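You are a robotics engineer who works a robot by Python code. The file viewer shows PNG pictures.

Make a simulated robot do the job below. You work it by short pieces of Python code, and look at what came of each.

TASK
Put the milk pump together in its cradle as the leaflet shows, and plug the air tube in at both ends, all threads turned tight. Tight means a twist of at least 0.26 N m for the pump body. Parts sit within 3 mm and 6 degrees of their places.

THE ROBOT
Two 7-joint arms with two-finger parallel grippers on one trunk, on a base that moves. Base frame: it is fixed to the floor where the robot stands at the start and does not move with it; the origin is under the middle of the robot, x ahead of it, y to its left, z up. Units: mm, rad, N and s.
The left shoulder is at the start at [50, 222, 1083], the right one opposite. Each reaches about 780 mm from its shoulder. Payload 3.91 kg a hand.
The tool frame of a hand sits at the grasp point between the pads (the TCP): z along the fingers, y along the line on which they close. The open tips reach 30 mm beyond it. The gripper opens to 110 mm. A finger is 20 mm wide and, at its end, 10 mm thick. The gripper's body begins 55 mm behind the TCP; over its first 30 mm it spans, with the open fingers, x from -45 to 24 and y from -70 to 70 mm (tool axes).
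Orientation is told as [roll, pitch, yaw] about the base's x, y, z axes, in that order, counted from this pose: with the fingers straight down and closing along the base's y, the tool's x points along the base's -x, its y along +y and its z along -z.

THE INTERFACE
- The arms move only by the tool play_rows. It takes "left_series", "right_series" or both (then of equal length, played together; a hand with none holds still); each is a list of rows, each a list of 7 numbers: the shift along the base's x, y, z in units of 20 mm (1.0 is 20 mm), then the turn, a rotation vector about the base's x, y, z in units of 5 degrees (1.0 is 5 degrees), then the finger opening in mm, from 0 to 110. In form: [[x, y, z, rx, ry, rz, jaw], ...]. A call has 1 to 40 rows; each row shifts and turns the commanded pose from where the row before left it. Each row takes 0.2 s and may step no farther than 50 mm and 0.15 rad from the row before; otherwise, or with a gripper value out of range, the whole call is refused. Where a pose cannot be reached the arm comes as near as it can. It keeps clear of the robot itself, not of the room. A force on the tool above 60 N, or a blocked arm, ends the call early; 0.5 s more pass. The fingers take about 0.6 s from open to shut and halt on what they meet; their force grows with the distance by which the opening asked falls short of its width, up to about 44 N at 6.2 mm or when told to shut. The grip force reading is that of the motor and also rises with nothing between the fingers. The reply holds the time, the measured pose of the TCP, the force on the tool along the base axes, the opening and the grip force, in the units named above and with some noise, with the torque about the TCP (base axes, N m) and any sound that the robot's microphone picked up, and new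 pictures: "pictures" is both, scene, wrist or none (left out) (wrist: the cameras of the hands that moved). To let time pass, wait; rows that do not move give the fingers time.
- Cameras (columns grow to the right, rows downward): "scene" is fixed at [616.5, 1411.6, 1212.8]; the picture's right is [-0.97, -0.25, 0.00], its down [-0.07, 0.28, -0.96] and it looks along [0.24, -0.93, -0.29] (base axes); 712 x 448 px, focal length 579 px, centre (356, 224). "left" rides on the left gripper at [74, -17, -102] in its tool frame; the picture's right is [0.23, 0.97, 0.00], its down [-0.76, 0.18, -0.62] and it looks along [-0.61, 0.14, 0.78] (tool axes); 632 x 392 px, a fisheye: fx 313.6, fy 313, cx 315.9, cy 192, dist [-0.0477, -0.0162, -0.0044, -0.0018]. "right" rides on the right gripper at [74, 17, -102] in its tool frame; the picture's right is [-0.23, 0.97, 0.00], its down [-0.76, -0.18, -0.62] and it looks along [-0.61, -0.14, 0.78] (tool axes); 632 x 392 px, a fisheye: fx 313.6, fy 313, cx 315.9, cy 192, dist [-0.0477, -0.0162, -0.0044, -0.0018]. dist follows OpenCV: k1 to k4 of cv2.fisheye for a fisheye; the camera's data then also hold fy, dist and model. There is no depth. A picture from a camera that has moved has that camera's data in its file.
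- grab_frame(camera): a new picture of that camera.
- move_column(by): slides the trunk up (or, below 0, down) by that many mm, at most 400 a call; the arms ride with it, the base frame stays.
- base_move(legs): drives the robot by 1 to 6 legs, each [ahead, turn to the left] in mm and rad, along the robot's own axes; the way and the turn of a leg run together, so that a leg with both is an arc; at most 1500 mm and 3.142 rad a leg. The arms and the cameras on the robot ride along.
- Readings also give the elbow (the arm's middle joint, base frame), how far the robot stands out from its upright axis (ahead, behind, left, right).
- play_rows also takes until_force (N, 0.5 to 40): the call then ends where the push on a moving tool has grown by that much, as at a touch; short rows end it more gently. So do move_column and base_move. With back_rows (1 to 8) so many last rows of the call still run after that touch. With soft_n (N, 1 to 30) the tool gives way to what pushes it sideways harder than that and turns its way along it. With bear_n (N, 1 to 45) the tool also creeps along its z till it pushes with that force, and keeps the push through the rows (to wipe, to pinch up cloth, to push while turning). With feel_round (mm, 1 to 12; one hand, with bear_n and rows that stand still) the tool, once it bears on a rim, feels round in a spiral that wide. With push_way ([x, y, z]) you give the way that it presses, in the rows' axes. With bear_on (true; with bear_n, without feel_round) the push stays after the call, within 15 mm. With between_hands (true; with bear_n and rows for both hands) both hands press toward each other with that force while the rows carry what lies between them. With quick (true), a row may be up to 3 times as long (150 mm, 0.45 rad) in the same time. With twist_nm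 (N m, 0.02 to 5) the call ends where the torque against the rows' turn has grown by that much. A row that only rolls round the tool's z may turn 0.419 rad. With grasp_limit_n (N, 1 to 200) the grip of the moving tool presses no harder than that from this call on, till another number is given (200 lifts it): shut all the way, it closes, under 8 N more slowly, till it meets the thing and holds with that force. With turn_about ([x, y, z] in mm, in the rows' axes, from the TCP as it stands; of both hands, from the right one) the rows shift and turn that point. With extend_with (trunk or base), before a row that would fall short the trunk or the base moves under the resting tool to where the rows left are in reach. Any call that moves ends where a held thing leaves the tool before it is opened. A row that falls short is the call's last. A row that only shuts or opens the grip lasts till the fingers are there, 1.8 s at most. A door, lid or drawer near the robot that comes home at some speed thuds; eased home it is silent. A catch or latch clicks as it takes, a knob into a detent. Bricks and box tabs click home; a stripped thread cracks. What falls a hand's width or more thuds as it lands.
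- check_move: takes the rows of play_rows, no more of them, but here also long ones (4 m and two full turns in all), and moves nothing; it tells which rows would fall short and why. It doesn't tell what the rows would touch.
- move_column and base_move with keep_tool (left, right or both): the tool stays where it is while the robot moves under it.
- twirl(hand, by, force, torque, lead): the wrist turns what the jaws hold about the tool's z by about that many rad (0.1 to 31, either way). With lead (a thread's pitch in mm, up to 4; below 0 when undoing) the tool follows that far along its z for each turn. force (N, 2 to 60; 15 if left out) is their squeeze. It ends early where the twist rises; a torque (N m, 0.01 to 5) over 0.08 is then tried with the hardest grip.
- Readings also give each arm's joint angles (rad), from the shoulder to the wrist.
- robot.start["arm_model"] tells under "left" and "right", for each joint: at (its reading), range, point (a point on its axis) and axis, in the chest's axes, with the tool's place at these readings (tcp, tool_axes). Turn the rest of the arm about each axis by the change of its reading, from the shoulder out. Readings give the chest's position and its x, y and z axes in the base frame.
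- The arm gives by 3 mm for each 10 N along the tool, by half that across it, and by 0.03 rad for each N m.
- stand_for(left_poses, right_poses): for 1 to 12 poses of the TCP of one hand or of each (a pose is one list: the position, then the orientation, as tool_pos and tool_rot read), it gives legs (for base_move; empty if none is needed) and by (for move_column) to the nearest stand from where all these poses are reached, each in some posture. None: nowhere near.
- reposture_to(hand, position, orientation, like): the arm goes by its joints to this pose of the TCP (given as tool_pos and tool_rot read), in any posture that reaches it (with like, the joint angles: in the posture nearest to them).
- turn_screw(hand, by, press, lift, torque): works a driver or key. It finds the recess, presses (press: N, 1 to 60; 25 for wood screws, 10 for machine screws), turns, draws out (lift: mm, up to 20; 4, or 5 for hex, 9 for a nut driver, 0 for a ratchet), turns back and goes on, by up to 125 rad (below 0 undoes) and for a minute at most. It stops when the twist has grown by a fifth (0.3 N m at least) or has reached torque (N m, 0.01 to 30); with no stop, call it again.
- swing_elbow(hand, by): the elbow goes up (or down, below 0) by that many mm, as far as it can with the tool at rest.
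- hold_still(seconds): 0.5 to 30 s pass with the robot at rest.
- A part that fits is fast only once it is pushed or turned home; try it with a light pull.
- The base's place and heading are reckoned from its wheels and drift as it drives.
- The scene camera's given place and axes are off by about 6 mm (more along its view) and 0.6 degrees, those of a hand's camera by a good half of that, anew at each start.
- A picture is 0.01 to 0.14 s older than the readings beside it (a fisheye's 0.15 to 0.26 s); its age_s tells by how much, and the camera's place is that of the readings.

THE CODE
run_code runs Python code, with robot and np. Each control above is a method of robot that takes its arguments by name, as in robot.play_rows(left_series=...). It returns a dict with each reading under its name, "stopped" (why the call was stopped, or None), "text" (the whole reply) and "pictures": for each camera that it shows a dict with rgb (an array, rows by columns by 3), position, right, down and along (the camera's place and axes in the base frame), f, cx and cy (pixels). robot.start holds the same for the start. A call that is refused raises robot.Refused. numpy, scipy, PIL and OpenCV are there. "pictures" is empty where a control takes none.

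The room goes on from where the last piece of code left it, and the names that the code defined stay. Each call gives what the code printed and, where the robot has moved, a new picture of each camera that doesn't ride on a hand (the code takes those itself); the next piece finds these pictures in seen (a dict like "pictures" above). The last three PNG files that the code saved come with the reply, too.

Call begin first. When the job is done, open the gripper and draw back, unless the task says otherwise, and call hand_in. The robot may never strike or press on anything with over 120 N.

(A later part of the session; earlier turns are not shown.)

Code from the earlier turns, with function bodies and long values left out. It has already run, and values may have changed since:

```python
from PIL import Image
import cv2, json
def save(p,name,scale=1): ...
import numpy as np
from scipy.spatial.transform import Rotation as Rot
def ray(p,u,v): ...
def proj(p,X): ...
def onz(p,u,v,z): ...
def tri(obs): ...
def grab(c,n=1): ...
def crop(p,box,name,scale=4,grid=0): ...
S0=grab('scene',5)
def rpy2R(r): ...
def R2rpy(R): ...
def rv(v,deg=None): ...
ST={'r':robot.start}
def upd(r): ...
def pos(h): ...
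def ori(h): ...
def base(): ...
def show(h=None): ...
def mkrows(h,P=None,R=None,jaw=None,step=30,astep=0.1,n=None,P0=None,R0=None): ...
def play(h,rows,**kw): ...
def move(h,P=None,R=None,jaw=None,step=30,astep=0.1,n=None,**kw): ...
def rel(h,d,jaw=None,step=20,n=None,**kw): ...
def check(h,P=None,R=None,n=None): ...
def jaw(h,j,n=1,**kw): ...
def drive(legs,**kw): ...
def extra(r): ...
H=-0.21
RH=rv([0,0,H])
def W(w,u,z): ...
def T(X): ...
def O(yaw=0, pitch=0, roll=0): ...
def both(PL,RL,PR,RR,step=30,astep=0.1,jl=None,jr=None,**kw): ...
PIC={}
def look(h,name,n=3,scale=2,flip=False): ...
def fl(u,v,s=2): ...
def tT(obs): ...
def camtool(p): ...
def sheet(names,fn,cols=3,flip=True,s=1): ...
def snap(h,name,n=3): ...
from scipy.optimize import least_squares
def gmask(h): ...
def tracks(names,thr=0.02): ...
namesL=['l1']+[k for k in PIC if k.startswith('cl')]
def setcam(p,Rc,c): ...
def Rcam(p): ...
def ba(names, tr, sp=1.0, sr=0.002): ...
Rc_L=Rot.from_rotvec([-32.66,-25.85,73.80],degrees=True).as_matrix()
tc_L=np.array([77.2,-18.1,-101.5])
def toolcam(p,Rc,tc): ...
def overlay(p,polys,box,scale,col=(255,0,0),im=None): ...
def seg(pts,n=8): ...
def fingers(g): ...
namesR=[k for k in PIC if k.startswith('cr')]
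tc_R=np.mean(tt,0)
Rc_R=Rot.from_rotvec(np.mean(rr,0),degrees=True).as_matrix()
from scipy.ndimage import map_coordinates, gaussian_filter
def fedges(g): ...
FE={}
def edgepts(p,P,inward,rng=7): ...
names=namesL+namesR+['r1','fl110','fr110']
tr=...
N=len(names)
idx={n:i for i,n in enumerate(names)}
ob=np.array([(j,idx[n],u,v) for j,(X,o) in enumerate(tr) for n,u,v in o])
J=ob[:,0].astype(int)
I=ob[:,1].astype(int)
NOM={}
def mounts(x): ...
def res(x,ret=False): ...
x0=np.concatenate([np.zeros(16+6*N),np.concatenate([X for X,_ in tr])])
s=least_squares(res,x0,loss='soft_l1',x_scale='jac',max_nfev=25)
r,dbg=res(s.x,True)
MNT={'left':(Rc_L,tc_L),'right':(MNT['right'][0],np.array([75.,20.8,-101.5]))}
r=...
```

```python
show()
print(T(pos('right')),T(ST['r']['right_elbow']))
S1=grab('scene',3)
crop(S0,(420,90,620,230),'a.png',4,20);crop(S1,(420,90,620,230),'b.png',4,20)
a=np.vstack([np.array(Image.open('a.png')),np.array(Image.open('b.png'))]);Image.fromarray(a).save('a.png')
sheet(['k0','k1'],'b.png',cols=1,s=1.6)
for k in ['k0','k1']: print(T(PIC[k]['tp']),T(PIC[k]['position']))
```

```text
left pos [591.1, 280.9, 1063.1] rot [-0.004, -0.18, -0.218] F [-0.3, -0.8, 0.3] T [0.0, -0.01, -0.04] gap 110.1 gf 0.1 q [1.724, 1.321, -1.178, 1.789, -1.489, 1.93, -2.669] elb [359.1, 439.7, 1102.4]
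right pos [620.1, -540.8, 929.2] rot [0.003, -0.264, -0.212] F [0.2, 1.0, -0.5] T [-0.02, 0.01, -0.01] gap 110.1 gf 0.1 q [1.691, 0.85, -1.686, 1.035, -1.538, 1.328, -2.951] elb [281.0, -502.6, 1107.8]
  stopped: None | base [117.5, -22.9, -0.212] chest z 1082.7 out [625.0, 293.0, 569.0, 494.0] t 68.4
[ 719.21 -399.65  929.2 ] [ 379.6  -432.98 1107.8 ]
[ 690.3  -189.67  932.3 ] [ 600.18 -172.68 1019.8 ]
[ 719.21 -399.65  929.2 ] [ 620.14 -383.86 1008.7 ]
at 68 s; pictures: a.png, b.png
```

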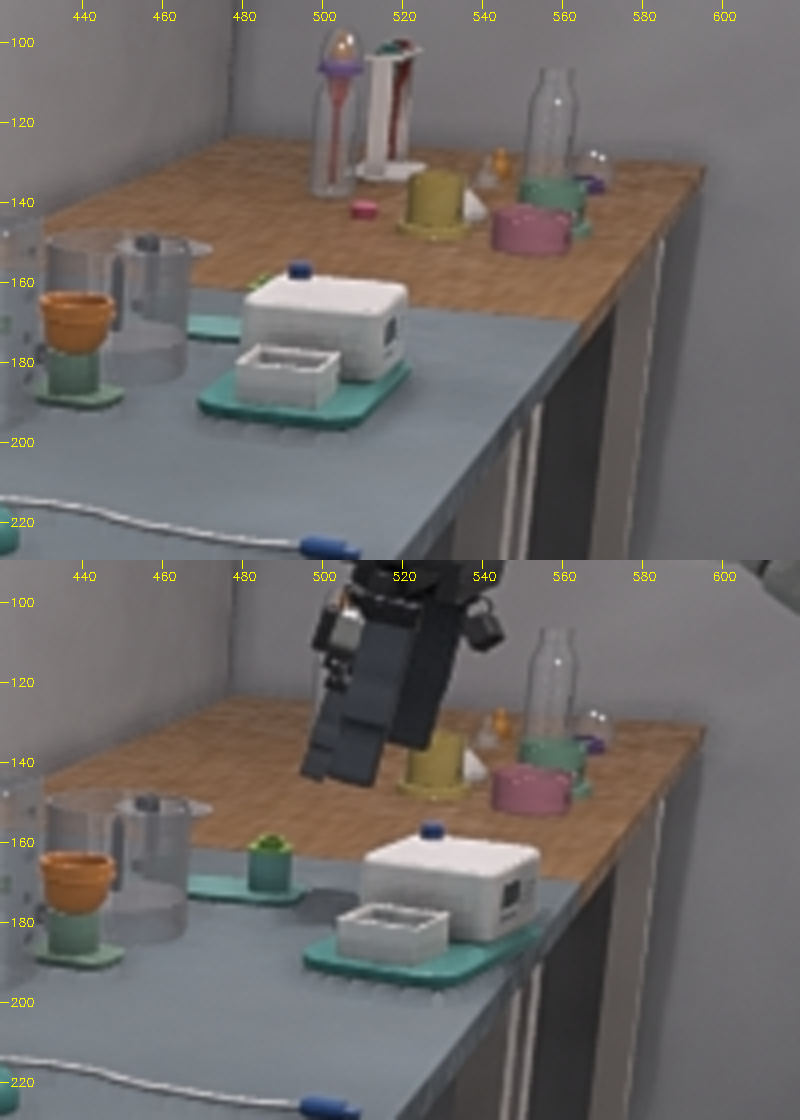

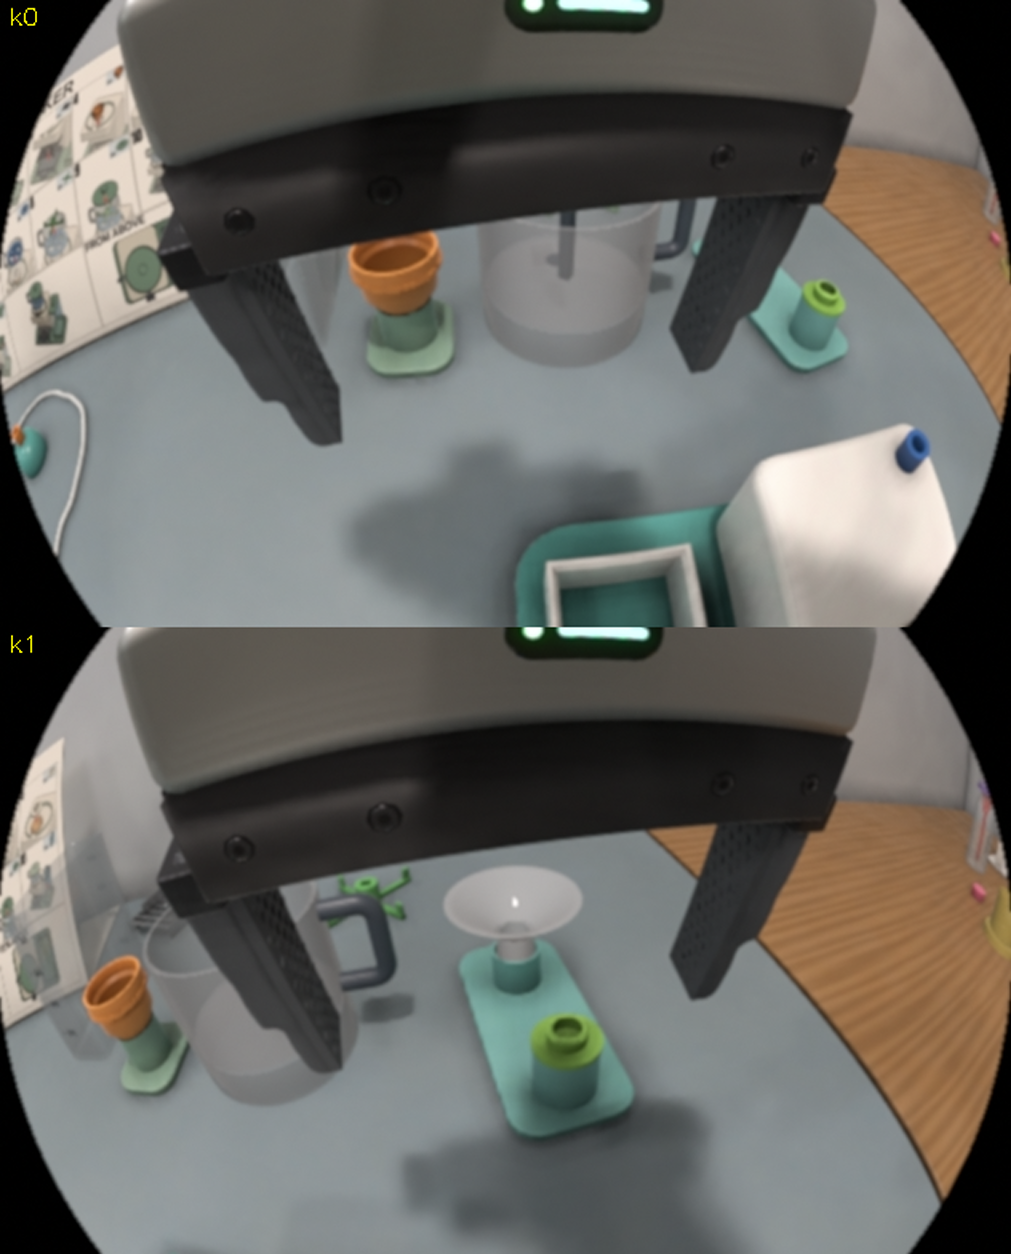

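```python
def cal(p):
    # corrected camera pose from the tool reading and the given camera pose
    h=p['hand'];Rc,tc=MNT[h];Rn,tn=NOM[h]
    Rt2=Rcam(p)@Rn.T; t2=p['position']-Rt2@tn
    Rt=Rot.from_matrix([p['tR'],Rt2]).mean().as_matrix(); t=(p['tp']+t2)/2
    q=setcam(p,Rt@Rc,t+Rt@tc); q['tp2']=t;q['tR2']=Rt
    return q
def ortho(p,z,w0,w1,u0,u1,s=4,grid=20,gam=1):
    # top view in table frame: up = +w, left = +u
    ww=w1-(np.arange(int((w1-w0)*s))+.5)/s; uu=u1-(np.arange(int((u1-u0)*s))+.5)/s
    U,Wd=np.meshgrid(uu,ww);P=np.stack([Wd,U,np.full_like(U,z)],-1).reshape(-1,3)@RH.T
    uv=proj(p,P).reshape(len(ww),len(uu),2).astype(np.float32)
    src=p['rgb'] if gam==1 else (255*(p['rgb']/255.)**gam).astype(np.uint8)
    im=cv2.remap(src,uv[...,0],uv[...,1],cv2.INTER_CUBIC)
    if grid:
        ov=im.copy()
        for w in range(int(np.ceil(w0/grid))*grid,int(w1),grid):
            y=int((w1-w)*s);cv2.line(ov,(0,y),(im.shape[1],y),(255,255,0),1)
        for u in range(int(np.ceil(u0/grid))*grid,int(u1),grid):
            x=int((u1-u)*s);cv2.line(ov,(x,0),(x,im.shape[0]),(255,255,0),1)
        im=cv2.addWeighted(im,0.75,ov,0.25,0)
        for w in range(int(np.ceil(w0/grid))*grid,int(w1),grid): cv2.putText(im,str(w),(2,int((w1-w)*s)-2),0,0.4,(255,0,0),1)
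        for u in range(int(np.ceil(u0/grid))*grid,int(u1),grid): cv2.putText(im,str(u),(int((u1-u)*s)-14,12),0,0.4,(255,0,0),1)
    return im
def put(ims,fn,ax=1):
    if not isinstance(ims,list): ims=[ims]
    Image.fromarray(np.concatenate(ims,ax)).save(fn)
move('right',W(680,-330,1000),O(0,10))
move('right',W(580,-260,980),O(0,0)); snap('right','k2')
move('right',W(600,-170,960),O(-20,0)); snap('right','k3')
sheet(['k2','k3'],'a.png',cols=1,s=1.6)
put([ortho(cal(PIC[k]),783,520,800,-420,-100,2.5) for k in ['k2','k3']],'b.png')
put([ortho(cal(PIC[k]),783,520,800,-420,-100,2.5) for k in ['cr1','fr110']],'c.png')
```

```text
at 74 s; pictures: scene, a.png, b.png, c.png
```

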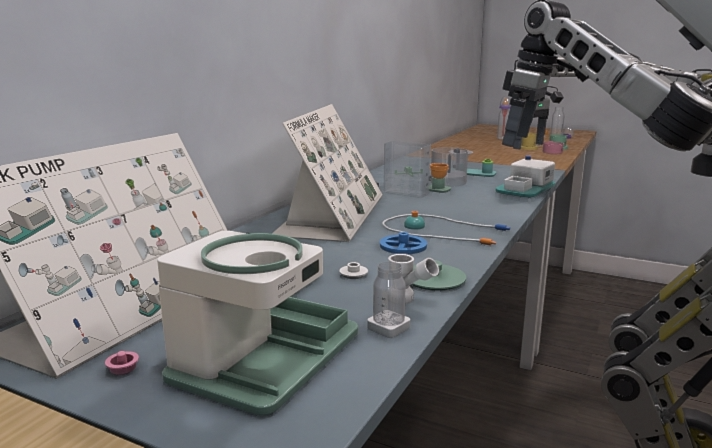

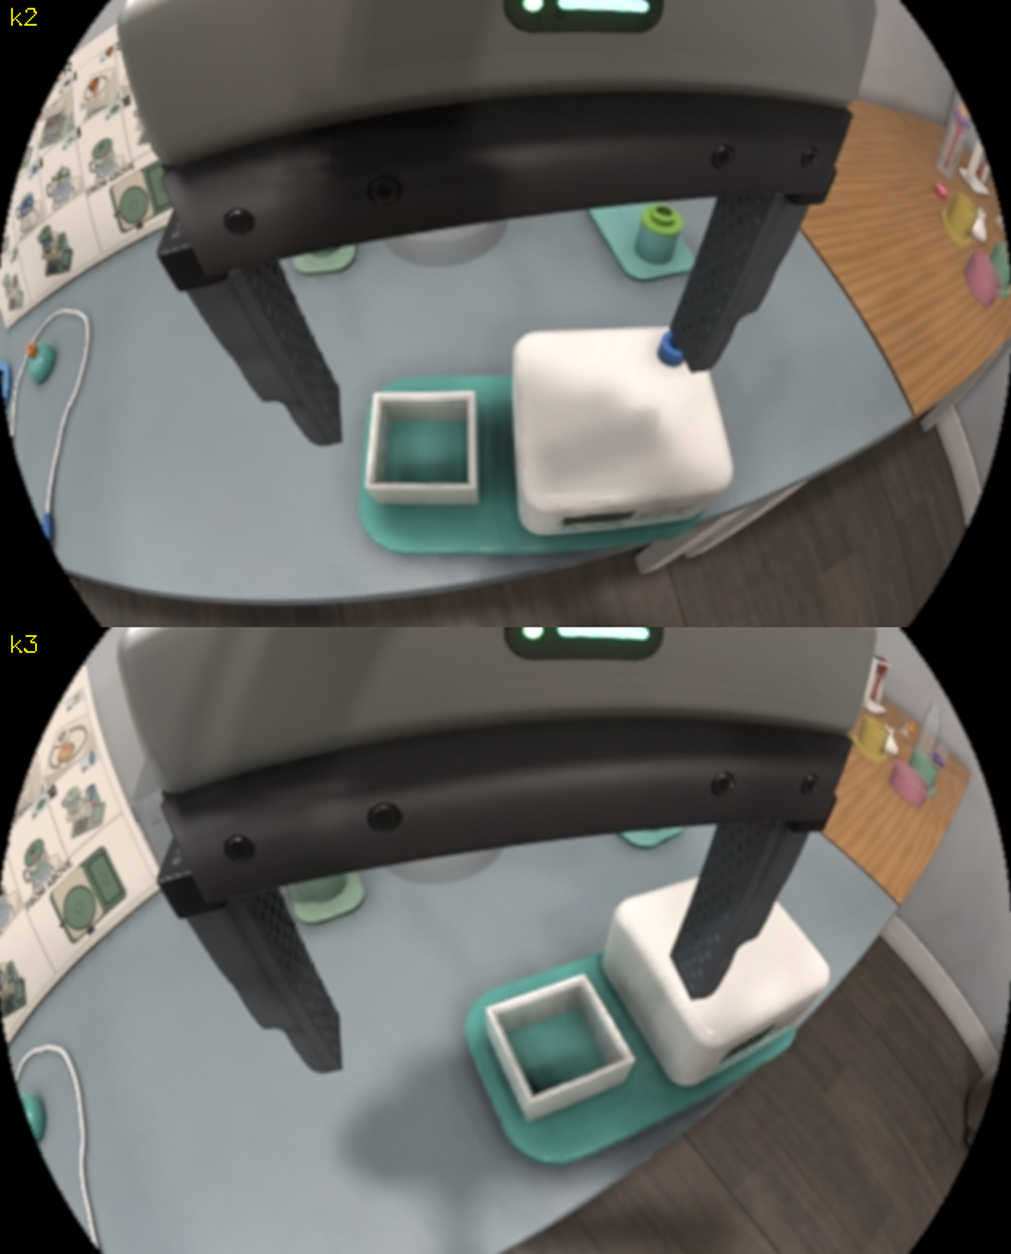

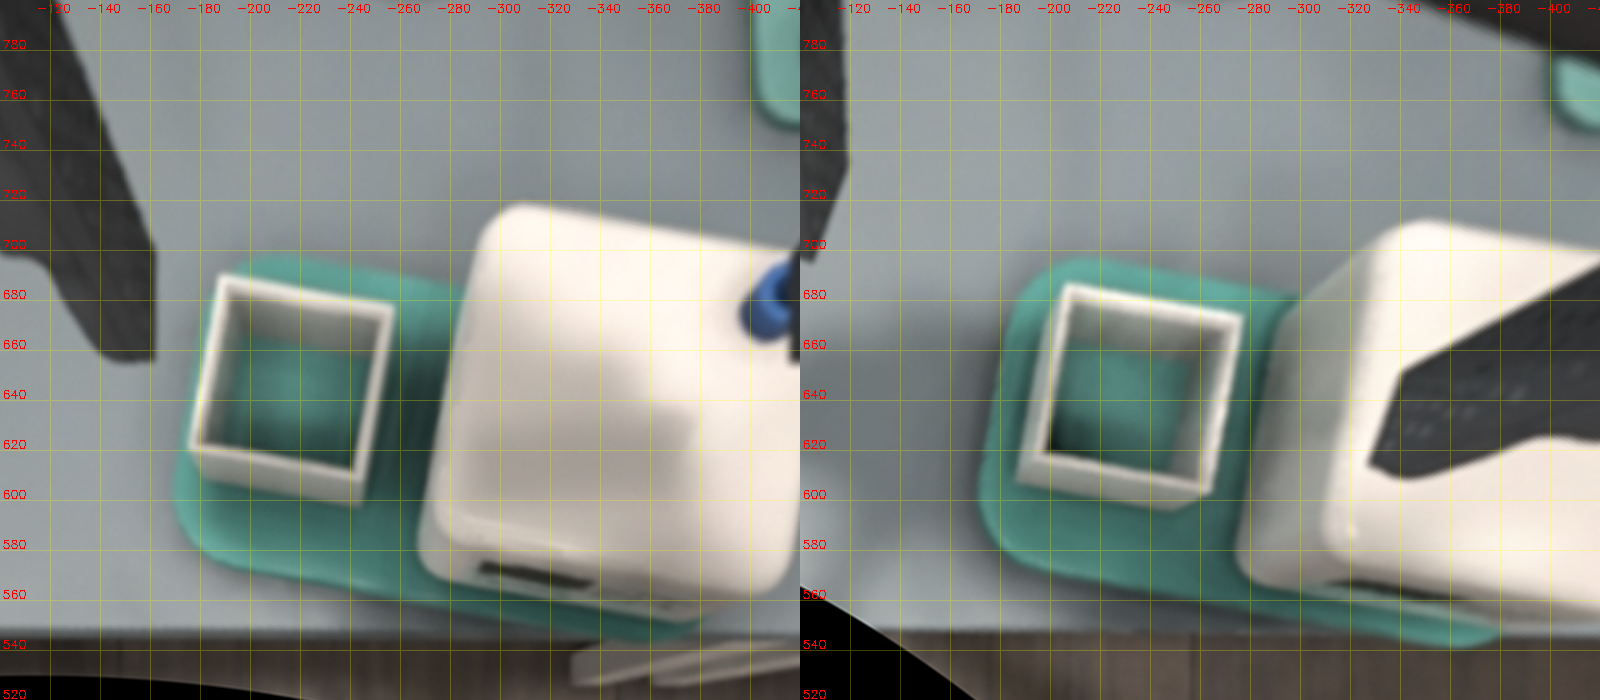

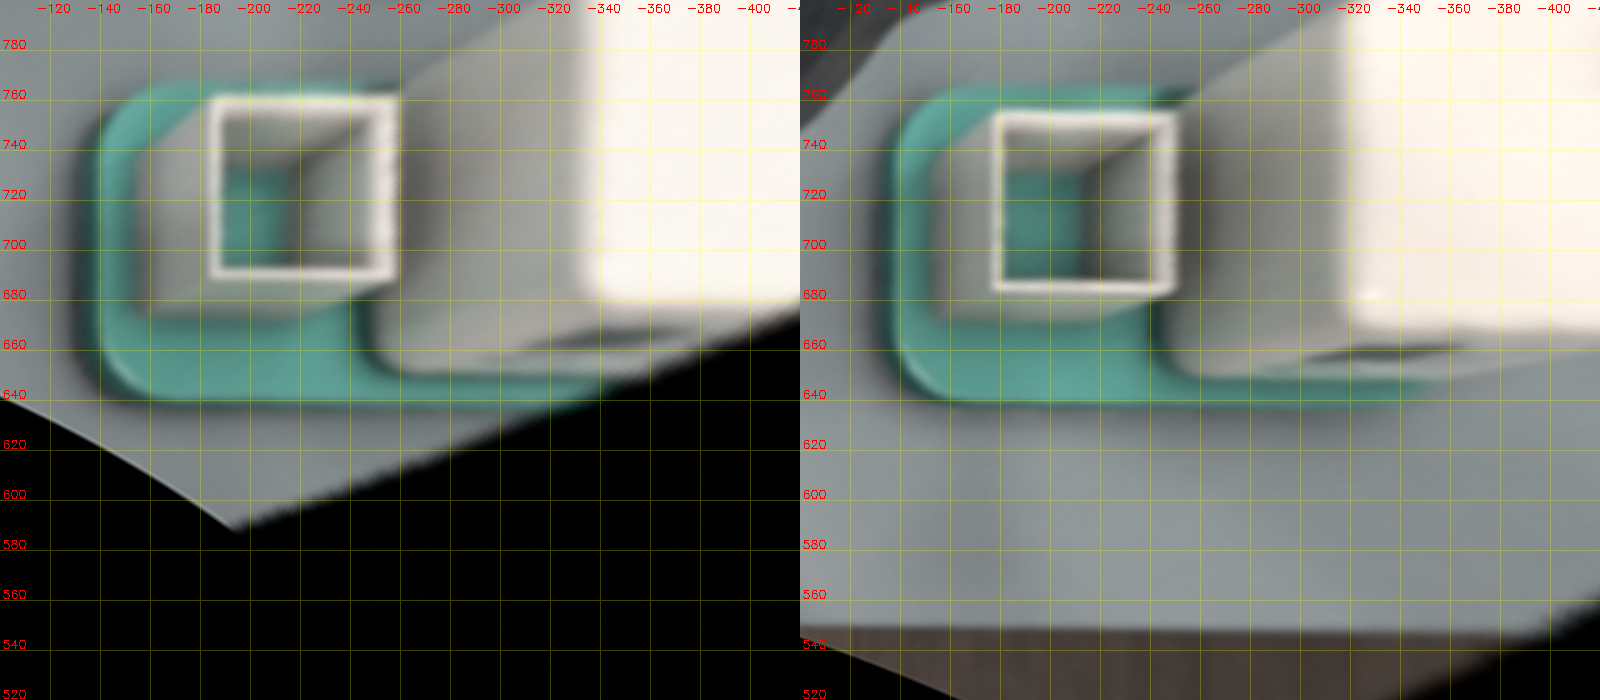

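```python
move('right',W(480,-280,1040),O(0,0))
move('left',W(690,230,980),O(0,30))
move('left',W(760,220,930),O(-10,60)); show('left')
for i,a in enumerate([-10,35,80,125,170]):
    r=check('left',W(760,220,930),O(a,60))
    if 'every row' not in r['text']: break
    move('left',None,O(a,60),astep=0.14)
    p=snap('left',f'dl{i}'); print(T(pos('left')),ST['r']['left_joint angles'],camtool(p)[0])
move('left',None,O(80,60),astep=0.14);move('left',None,O(0,60),astep=0.14)
move('left',W(600,300,1020),O(0,10))
sheet([k for k in PIC if k.startswith('dl')],'a.png')
```

```text
left pos [789.0, 56.9, 931.4] rot [0.298, -1.021, -0.553] F [0.1, -0.4, -0.9] T [-0.01, 0.02, 0.01] gap 110.1 gf 0.1 q [1.389, 0.805, -1.492, 1.648, -2.637, 0.929, -2.126] elb [468.7, 332.7, 1040.0]
  stopped: None | base [117.5, -22.9, -0.212] chest z 1081.5 out [675.0, 293.0, 487.0, 547.0] t 79.6
every row is in reach
[759.62 220.5  931.3 ] [1.389, 0.805, -1.492, 1.648, -2.635, 0.929, -2.128] [  73.37  -15.71 -103.11]
every row is in reach
[759.18 220.2  931.7 ] [1.216, 0.784, -1.253, 1.648, -2.667, 0.977, -1.477] [  74.1   -16.99 -100.88]
every row is in reach
[758.69 220.09 931.5 ] [1.052, 0.724, -1.014, 1.649, -2.719, 1.049, -0.836] [  73.21  -16.24 -101.14]
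every row is in reach
[758.51 221.38 932.7 ] [0.895, 0.623, -0.764, 1.649, -2.787, 1.11, -0.216] [ 73.56 -15.96 -99.76]
every row is in reach
[758.54 221.29 933.2 ] [0.78, 0.504, -0.562, 1.651, -2.866, 1.157, 0.407] [ 72.16 -16.56 -99.12]
at 98 s; pictures: scene, a.png
```

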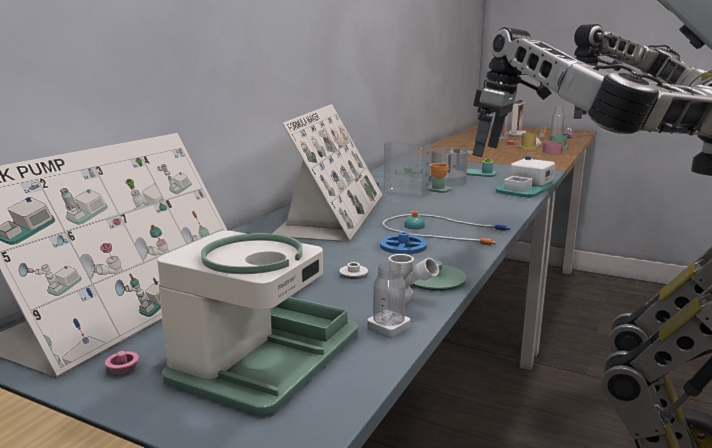

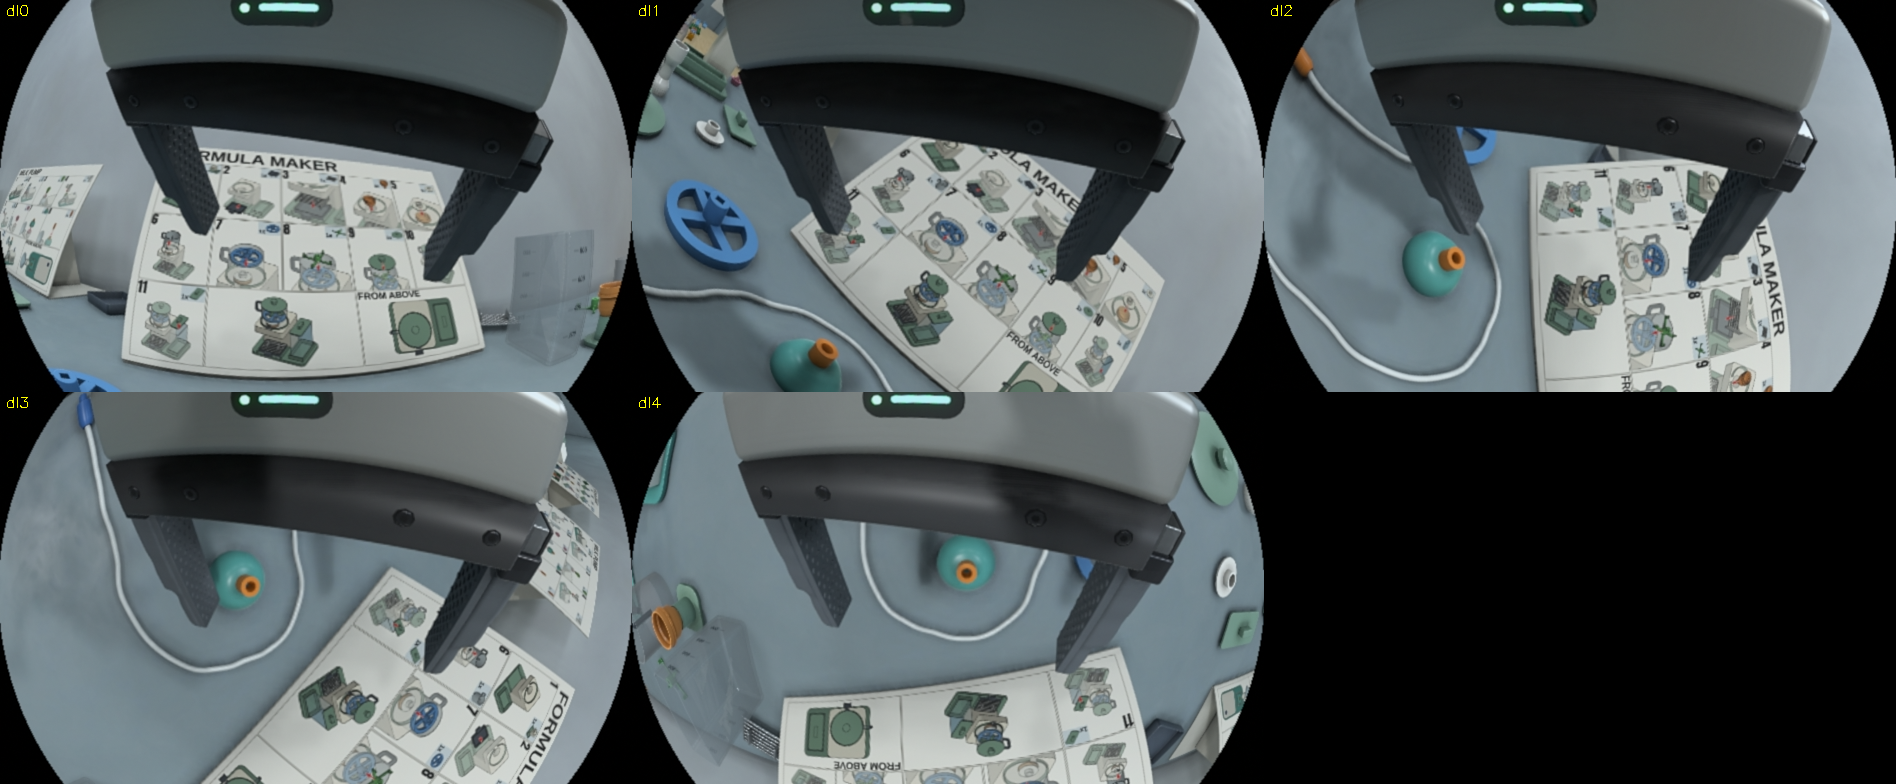

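```python
from scipy.sparse import lil_matrix
def fitmount(h,names,maxt=300,sig=(1.0,1.5,1.0,1.5)):
    tr=tracks(names)
    cnt={n:sum(any(o[0]==n for o in ob) for _,ob in tr) for n in names}
    tr=sorted(tr,key=lambda t:-sum(1/cnt[o[0]] for o in t[1]))[:maxt]
    N=len(names);idx={n:i for i,n in enumerate(names)}
    ob=np.array([(j,idx[n],u,v) for j,(X,o) in enumerate(tr) for n,u,v in o]);J=ob[:,0].astype(int);I=ob[:,1].astype(int)
    Rn,tn=NOM[h]
    def res(x,ret=False):
        Rm=Rn@rv(x[3:6]*1e-3);tm=tn+x[:3];E=x[6:6+6*N].reshape(N,6);X=x[6+6*N:].reshape(-1,3);r=np.zeros((len(ob),2));rr=[];dbg=[]
        for i,n in enumerate(names):
            p=PIC[n];Rt=rv(E[i,3:]*1e-3)@p['tR'];t=p['tp']+E[i,:3]
            c=setcam(p,Rt@Rm,t+Rt@tm);m=I==i
            if m.any(): r[m]=proj(c,X[J[m]])-ob[m,2:]
            dp=t+Rt@tn-p['position'];dr=Rot.from_matrix(Rt@Rn@Rcam(p).T).as_rotvec()*1e3
            rr+=[E[i,:3]/sig[0],E[i,3:]/sig[1],dp/sig[2],dr/sig[3]];dbg.append(np.r_[E[i],dp,dr])
        if ret: return r,np.array(dbg),Rm,tm
        a=r.ravel()/0.25; a=np.sign(a)*np.sqrt(2*(np.sqrt(1+a*a)-1))
        return np.concatenate([a]+rr+[x[:3]/3,x[3:6]/6])
    x0=np.concatenate([np.zeros(6+6*N),np.concatenate([X for X,_ in tr])])
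    def jac(x):
        f0=res(x);Jm=np.zeros((len(f0),len(x)))
        for k in range(6+6*N):
            y=x.copy();y[k]+=1e-3;Jm[:,k]=(res(y)-f0)/1e-3
        for c in range(3):
            y=x.copy();y[6+6*N+c::3]+=1e-3;d=((res(y)-f0)/1e-3)[:2*len(ob)]
            Jm[np.arange(2*len(ob)),6+6*N+3*np.repeat(J,2)+c]=d
        return Jm
    s=least_squares(res,x0,jac,x_scale='jac',max_nfev=60)
    r,dbg,Rm,tm=res(s.x,True)
    print(cnt);print('mount',s.x[:6],'sd',np.sqrt(np.diag(np.linalg.inv(s.jac.T@s.jac)))[:6],'px',np.median(abs(r)),s.status);print(dbg);print('rms',np.sqrt((dbg**2).mean(0)))
    return Rm,tm
ML=fitmount('left',namesL+[f'dl{i}' for i in range(5)]); print(ML[1],Rot.from_matrix(ML[0]).as_rotvec(degrees=True))
ims=[]
for g in [110,30]:
    p=toolcam(PIC[f'fl{g}'],*ML); p['rgb']=(255*(p['rgb']/255.)**0.6).astype(np.uint8)
    ims.append(overlay(p,fingers(p['gap']),(150,95,490,275),3))
put(ims,'a.png',0)
```

```text
{'l1': 361, 'cl0': 351, 'cl1': 316, 'cl3': 135, 'cl5': 145, 'cl6': 60, 'cl7': 267, 'cl8': 419, 'dl0': 420, 'dl1': 364, 'dl2': 288, 'dl3': 270, 'dl4': 190}
mount [ 2.87 -0.95 -1.57 -3.52  0.81  0.95] sd [0.44 0.3  0.73 0.64 0.66 1.08] px 0.12500586169517192 2
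[[-1.1  -0.66 -0.49  0.85 -0.87 -0.52  0.96  0.13  0.23  1.3   0.42  1.01]
 [ 0.06 -1.46 -0.85  0.43 -1.34 -0.88  0.5   0.5   1.72  0.03  0.22  0.17]
 [-0.25  0.57 -1.41 -0.24  1.21  1.9   0.71  0.25  0.22 -0.74 -0.64  0.09]
 [-0.24 -0.45 -1.21  0.69 -0.3   0.29  0.13  0.54  1.63  0.78 -1.54  1.64]
 [-0.15 -1.43  0.05 -1.59 -0.17 -0.71 -0.39  0.74  0.53  0.45 -0.18 -1.35]
 [ 0.6   0.48 -2.33  0.29  2.42 -0.57 -0.32  1.46  0.84 -0.64 -0.39 -0.04]
 [ 0.11 -0.52  0.02  0.14 -1.25  0.13  0.75  0.37  1.07  0.39  0.01 -1.76]
 [-0.07 -0.49 -0.45 -0.82 -1.25  0.13  0.81  0.52  0.02  0.33  0.2  -0.14]
 [-0.44  0.45  0.5  -0.04  0.96 -1.97 -0.12 -0.55 -0.66 -0.76 -1.03  1.78]
 [ 0.28  0.32 -0.36  0.84  0.6   1.46 -0.56  0.39  0.32  0.33  0.26 -0.55]
 [ 0.29  0.61 -0.02 -1.14  0.04 -1.11 -0.39 -0.02  0.99 -0.15  0.39  0.73]
 [ 0.83 -0.42 -0.25 -0.2  -0.03  1.   -0.44  0.05  1.83 -0.95 -0.66  1.13]
 [ 0.26  0.28 -1.58  1.72  0.49 -0.09 -1.19  0.51  1.54 -0.16  0.42  0.1 ]]
rms [0.47 0.72 1.   0.87 1.06 1.03 0.64 0.58 1.08 0.64 0.63 1.04]
[  76.87  -17.95 -103.57] [-32.74 -25.86  73.77]
at 98 s; pictures: a.png
```

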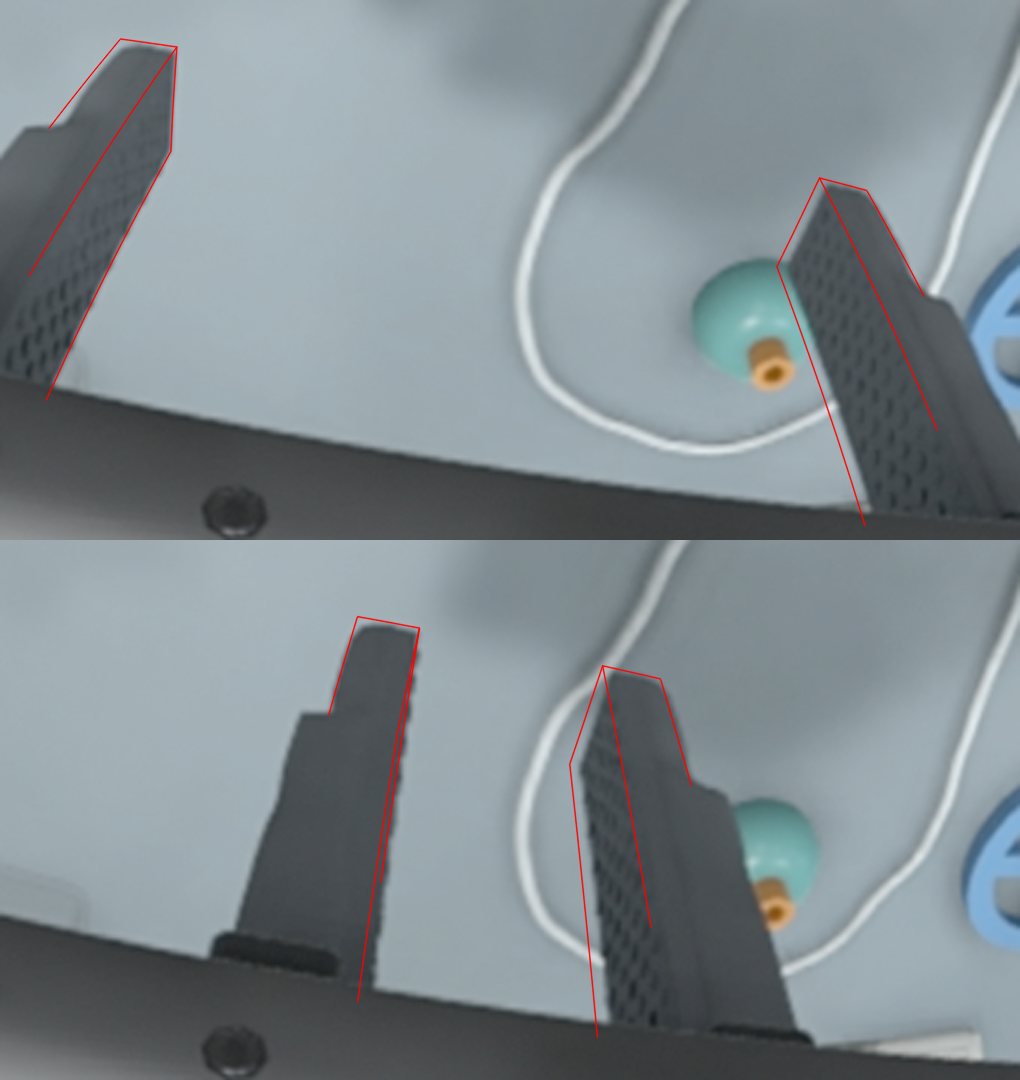

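```python
MNT['left']=(ML[0],np.array([76.9,-18.05,-103.2]))
def bT():
    c=ST['r']['chest position'];ax=ST['r']['chest axes'];b=base()
    return T([b[0],b[1],0])[:2], b[2]-H
both(W(121+360,200,1080),O(0,0),W(121+360,-200,1080),O(0,0));show()
r=drive([[0,np.pi/2],[790,0],[0,-np.pi/2]]); print(bT());show()
```

```text
left pos [513.2, 97.3, 1077.5] rot [-0.004, 0.002, -0.21] F [-0.2, 0.4, -0.2] T [0.0, 0.03, 0.02] gap 110.1 gf 0.1 q [2.047, 0.894, -1.497, 1.941, -1.11, 1.861, -2.016] elb [435.0, 359.3, 1176.7]
right pos [426.6, -295.0, 1079.4] rot [-0.002, 0.004, -0.213] F [0.6, 0.5, 0.4] T [0.01, -0.01, 0.03] gap 110.1 gf 0.1 q [2.101, 0.89, -1.555, 1.951, -1.086, 1.836, -2.007] elb [245.3, -506.8, 1184.1]
  stopped: None | base [117.5, -22.9, -0.212] chest z 1082.4 out [408.0, 293.0, 504.0, 501.0] t 99.9
drive None [252.6, 784.0, -0.171]
(array([ 83.62, 819.43]), np.float64(0.03899999999999998))
left pos [642.8, 921.7, 1077.2] rot [-0.006, 0.004, -0.171] F [-0.5, 0.2, 0.6] T [0.03, -0.01, 0.0] gap 110.1 gf 0.0 q [2.046, 0.894, -1.496, 1.943, -1.112, 1.861, -2.014] elb [551.6, 1181.9, 1176.5]
right pos [571.8, 527.4, 1079.2] rot [-0.001, 0.001, -0.173] F [-0.4, 0.4, -0.6] T [0.01, -0.04, 0.01] gap 110.1 gf 0.0 q [2.098, 0.892, -1.552, 1.955, -1.091, 1.834, -2.007] elb [398.4, 308.9, 1186.1]
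  stopped: None | base [252.6, 784.0, -0.171] chest z 1082.2 out [408.0, 293.0, 504.0, 502.0] t 111.8
at 112 s; pictures: scene
```

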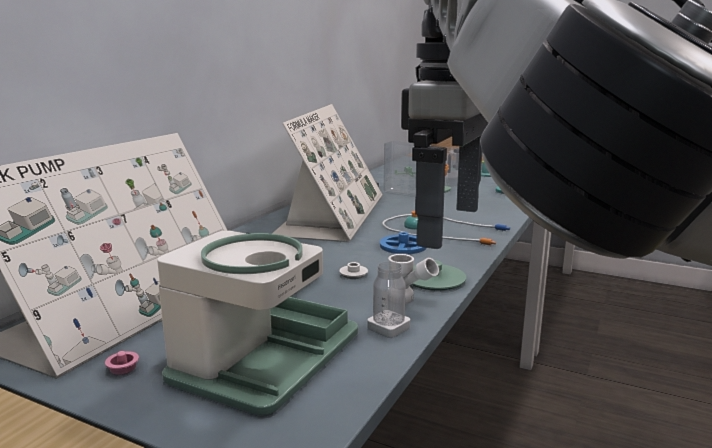

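```python
snap('left','a0');snap('right','a1');sheet(['a0','a1'],'a.png',cols=1,s=1.6)
put([ortho(cal(PIC[k]),783,400,800,400,1300,1.2,50) for k in ['a0','a1']],'b.png',0)
put([ortho(cal(PIC[k]),0,100,900,400,1600,.8,100) for k in ['a0']],'c.png',0)
```

```text
at 113 s; pictures: scene, a.png, b.png, c.png
```

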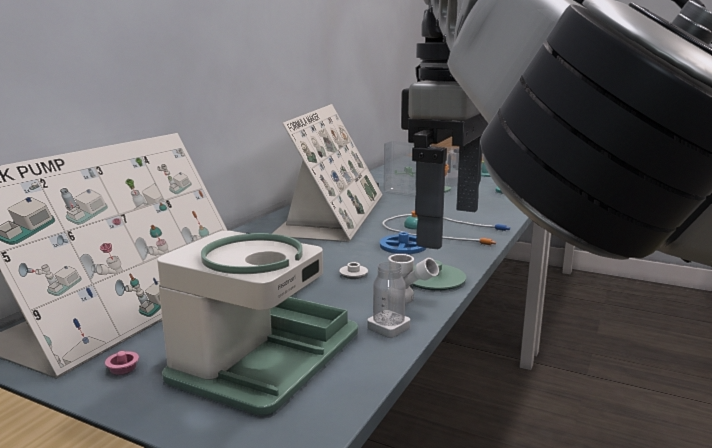

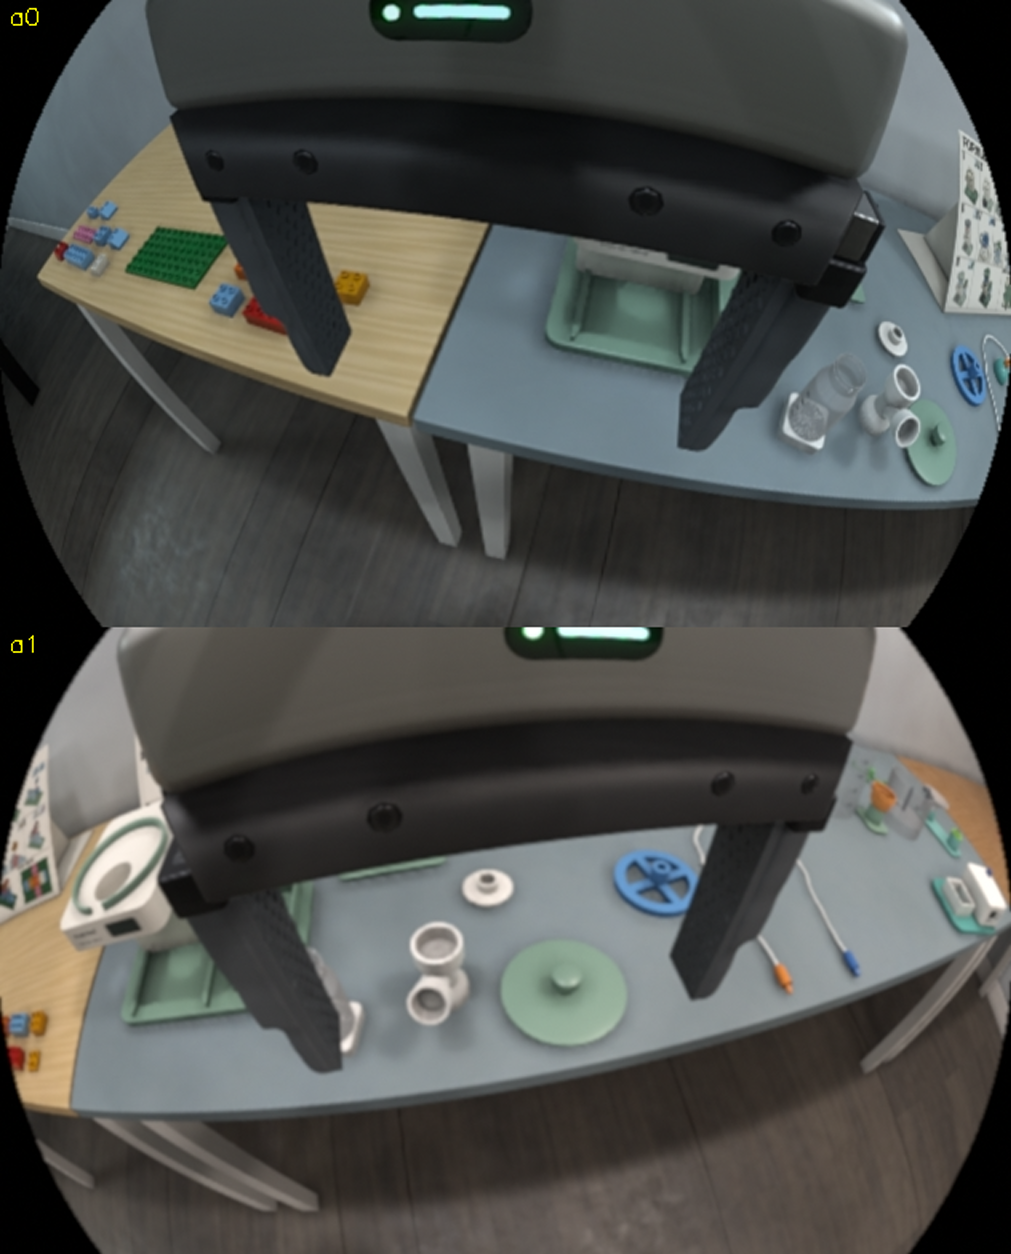

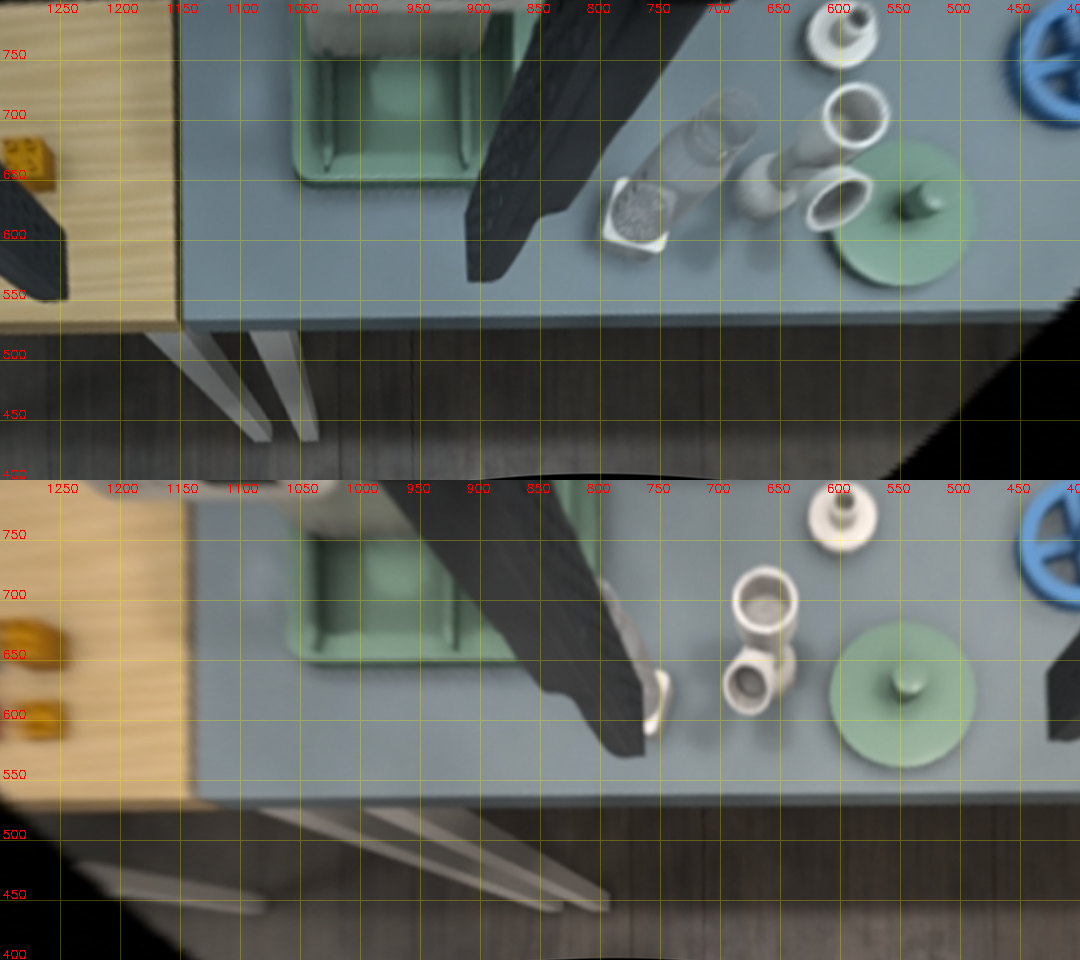

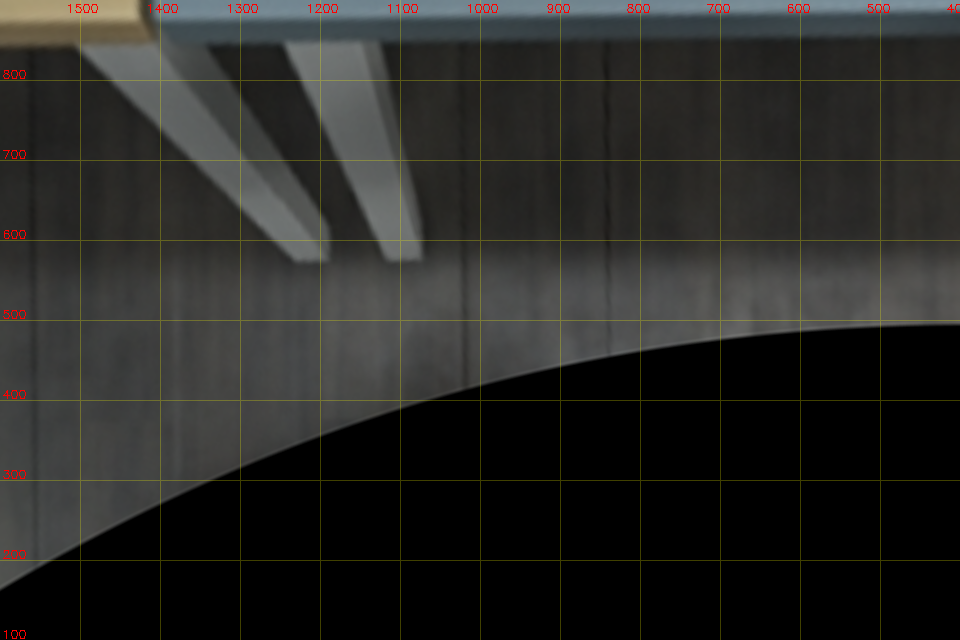

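```python
drive([[0,-0.06],[100,0]]);print(bT())
check('left',W(640,880,1100),O(0,40))
move('left',W(640,880,1100),O(0,40)); snap('left','a2')
check('left',W(790,790,1040),O(0,45))
move('left',W(790,790,1040),O(0,45)); snap('left','a3',5)
show('left')
sheet(['a2','a3'],'a.png',cols=1,s=2)
```

```text
drive None [349.3, 759.4, -0.231]
(array([183.32, 815.53]), np.float64(-0.02100000000000002))
every row is in reach
every row is in reach
left pos [938.8, 608.1, 1038.0] rot [-0.003, -0.79, -0.213] F [0.7, 0.1, -0.1] T [0.04, 0.01, 0.02] gap 110.1 gf 0.0 q [1.869, 0.12, -1.702, 1.278, -2.005, 1.276, -1.873] elb [727.9, 916.1, 1166.1]
  stopped: None | base [349.8, 759.3, -0.231] chest z 1081.9 out [638.0, 293.0, 301.0, 502.0] t 120.3
at 120 s; pictures: scene, a.png
```

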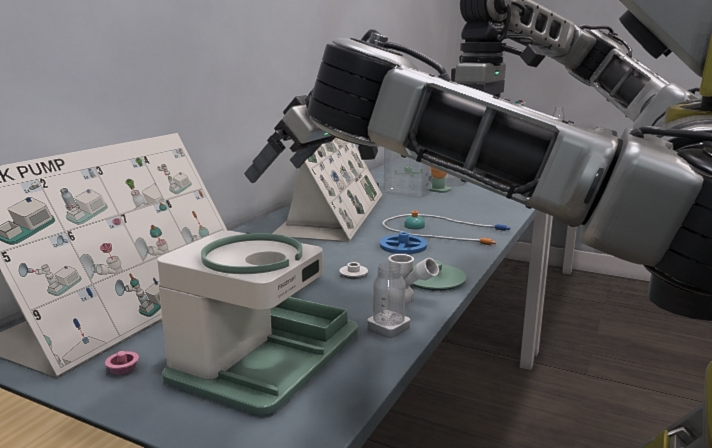

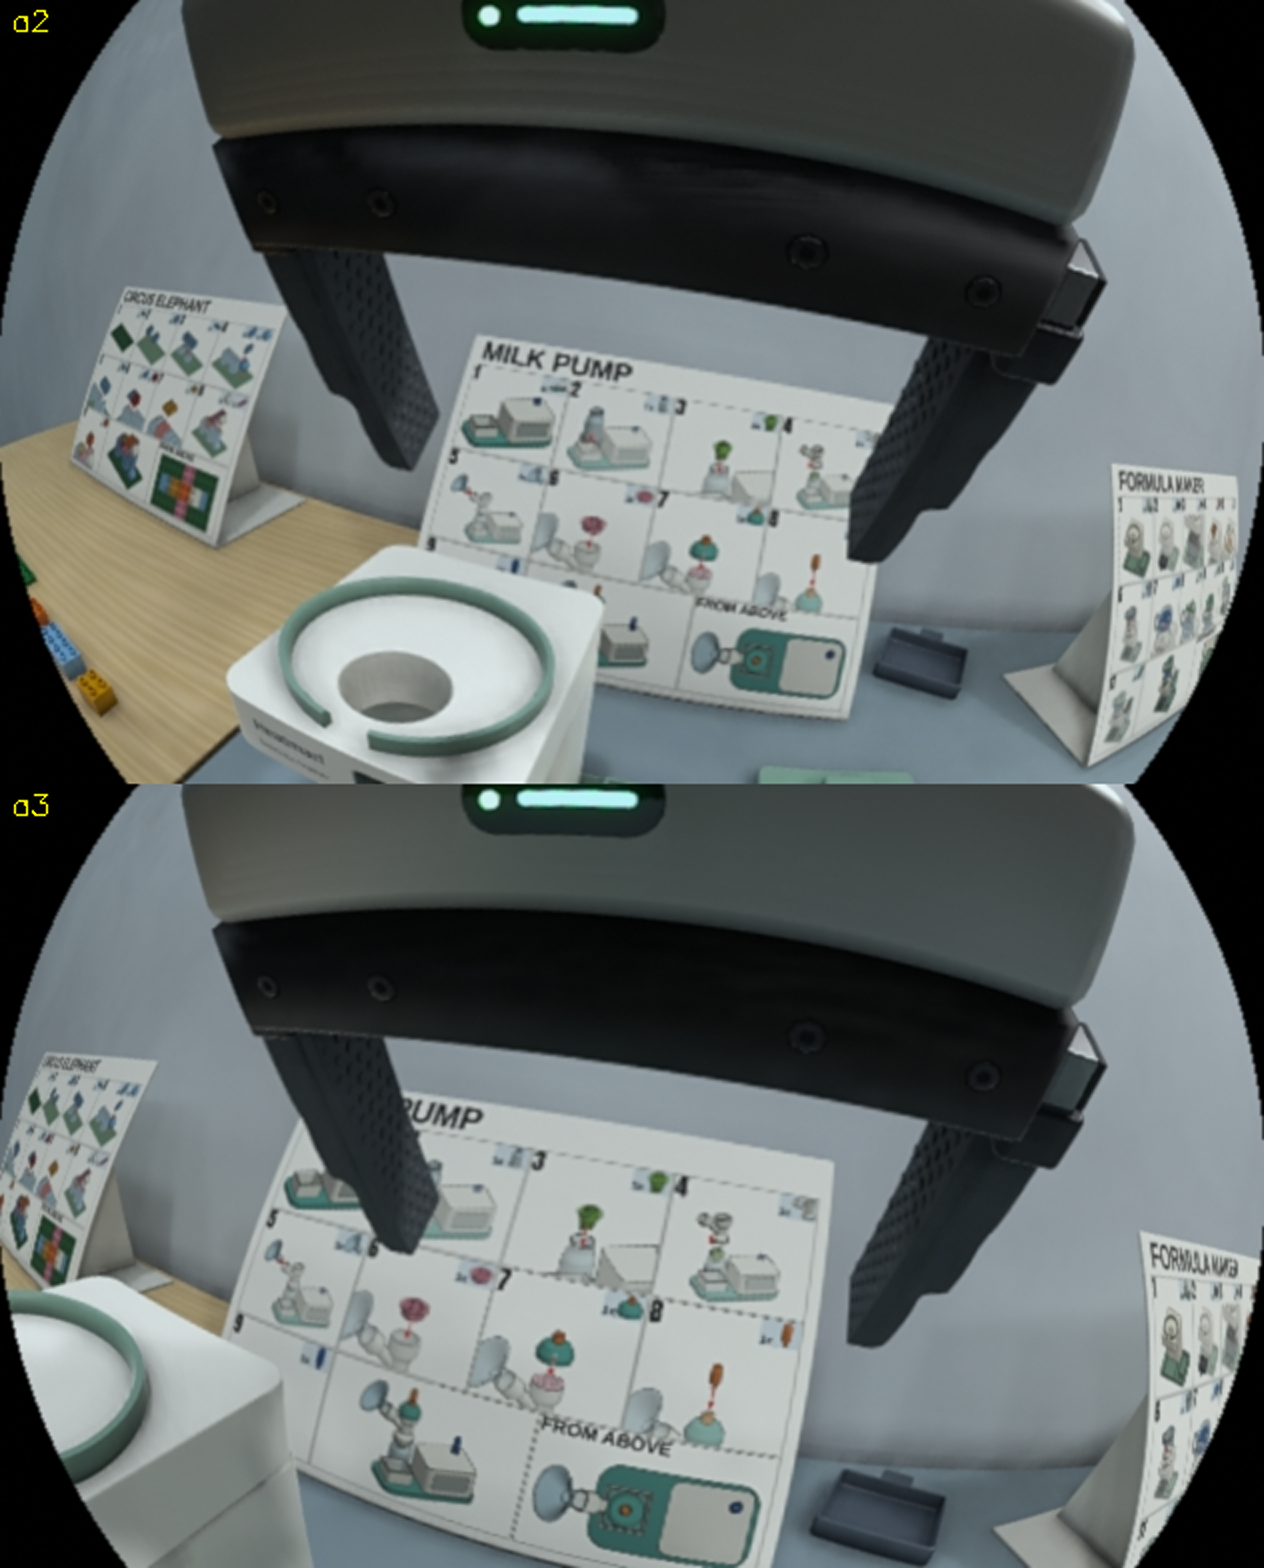

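```python
def fl2(u,v,s=2,oy=0): return fl(u,v-oy,s)
a2=cal(PIC['a2']);a3=cal(PIC['a3'])
print('fm corner',tT([(a2,*fl(600,598)),(a3,*fl2(278,1368,2,784))]))
print('3 label',tT([(a2,*fl(681,406)),(a3,*fl2(538,1162,2,784))]))
print('socket pic',tT([(a2,*fl(831,654)),(a3,*fl2(736,1507,2,784))]))
print('valve pic',tT([(a2,*fl(722,449)),(a3,*fl2(589,1215,2,784))]))
print('shield pic',tT([(a2,*fl(458,482)),(a3,*fl2(272,1250,2,784))]))
```

```text
fm corner (array([818.71, 907.35, 950.75]), [0.3, 0.3])
3 label (array([1086.31,  899.57, 1009.97]), [1.4, 1.4])
socket pic (array([977.96, 723.37, 839.59]), [0.16, 0.16])
valve pic (array([1069.57,  854.38,  981.7 ]), [0.24, 0.24])
shield pic (array([1025.12, 1089.8 ,  912.98]), [0.94, 0.94])
at 120 s; pictures: none, as the robot has not moved
```

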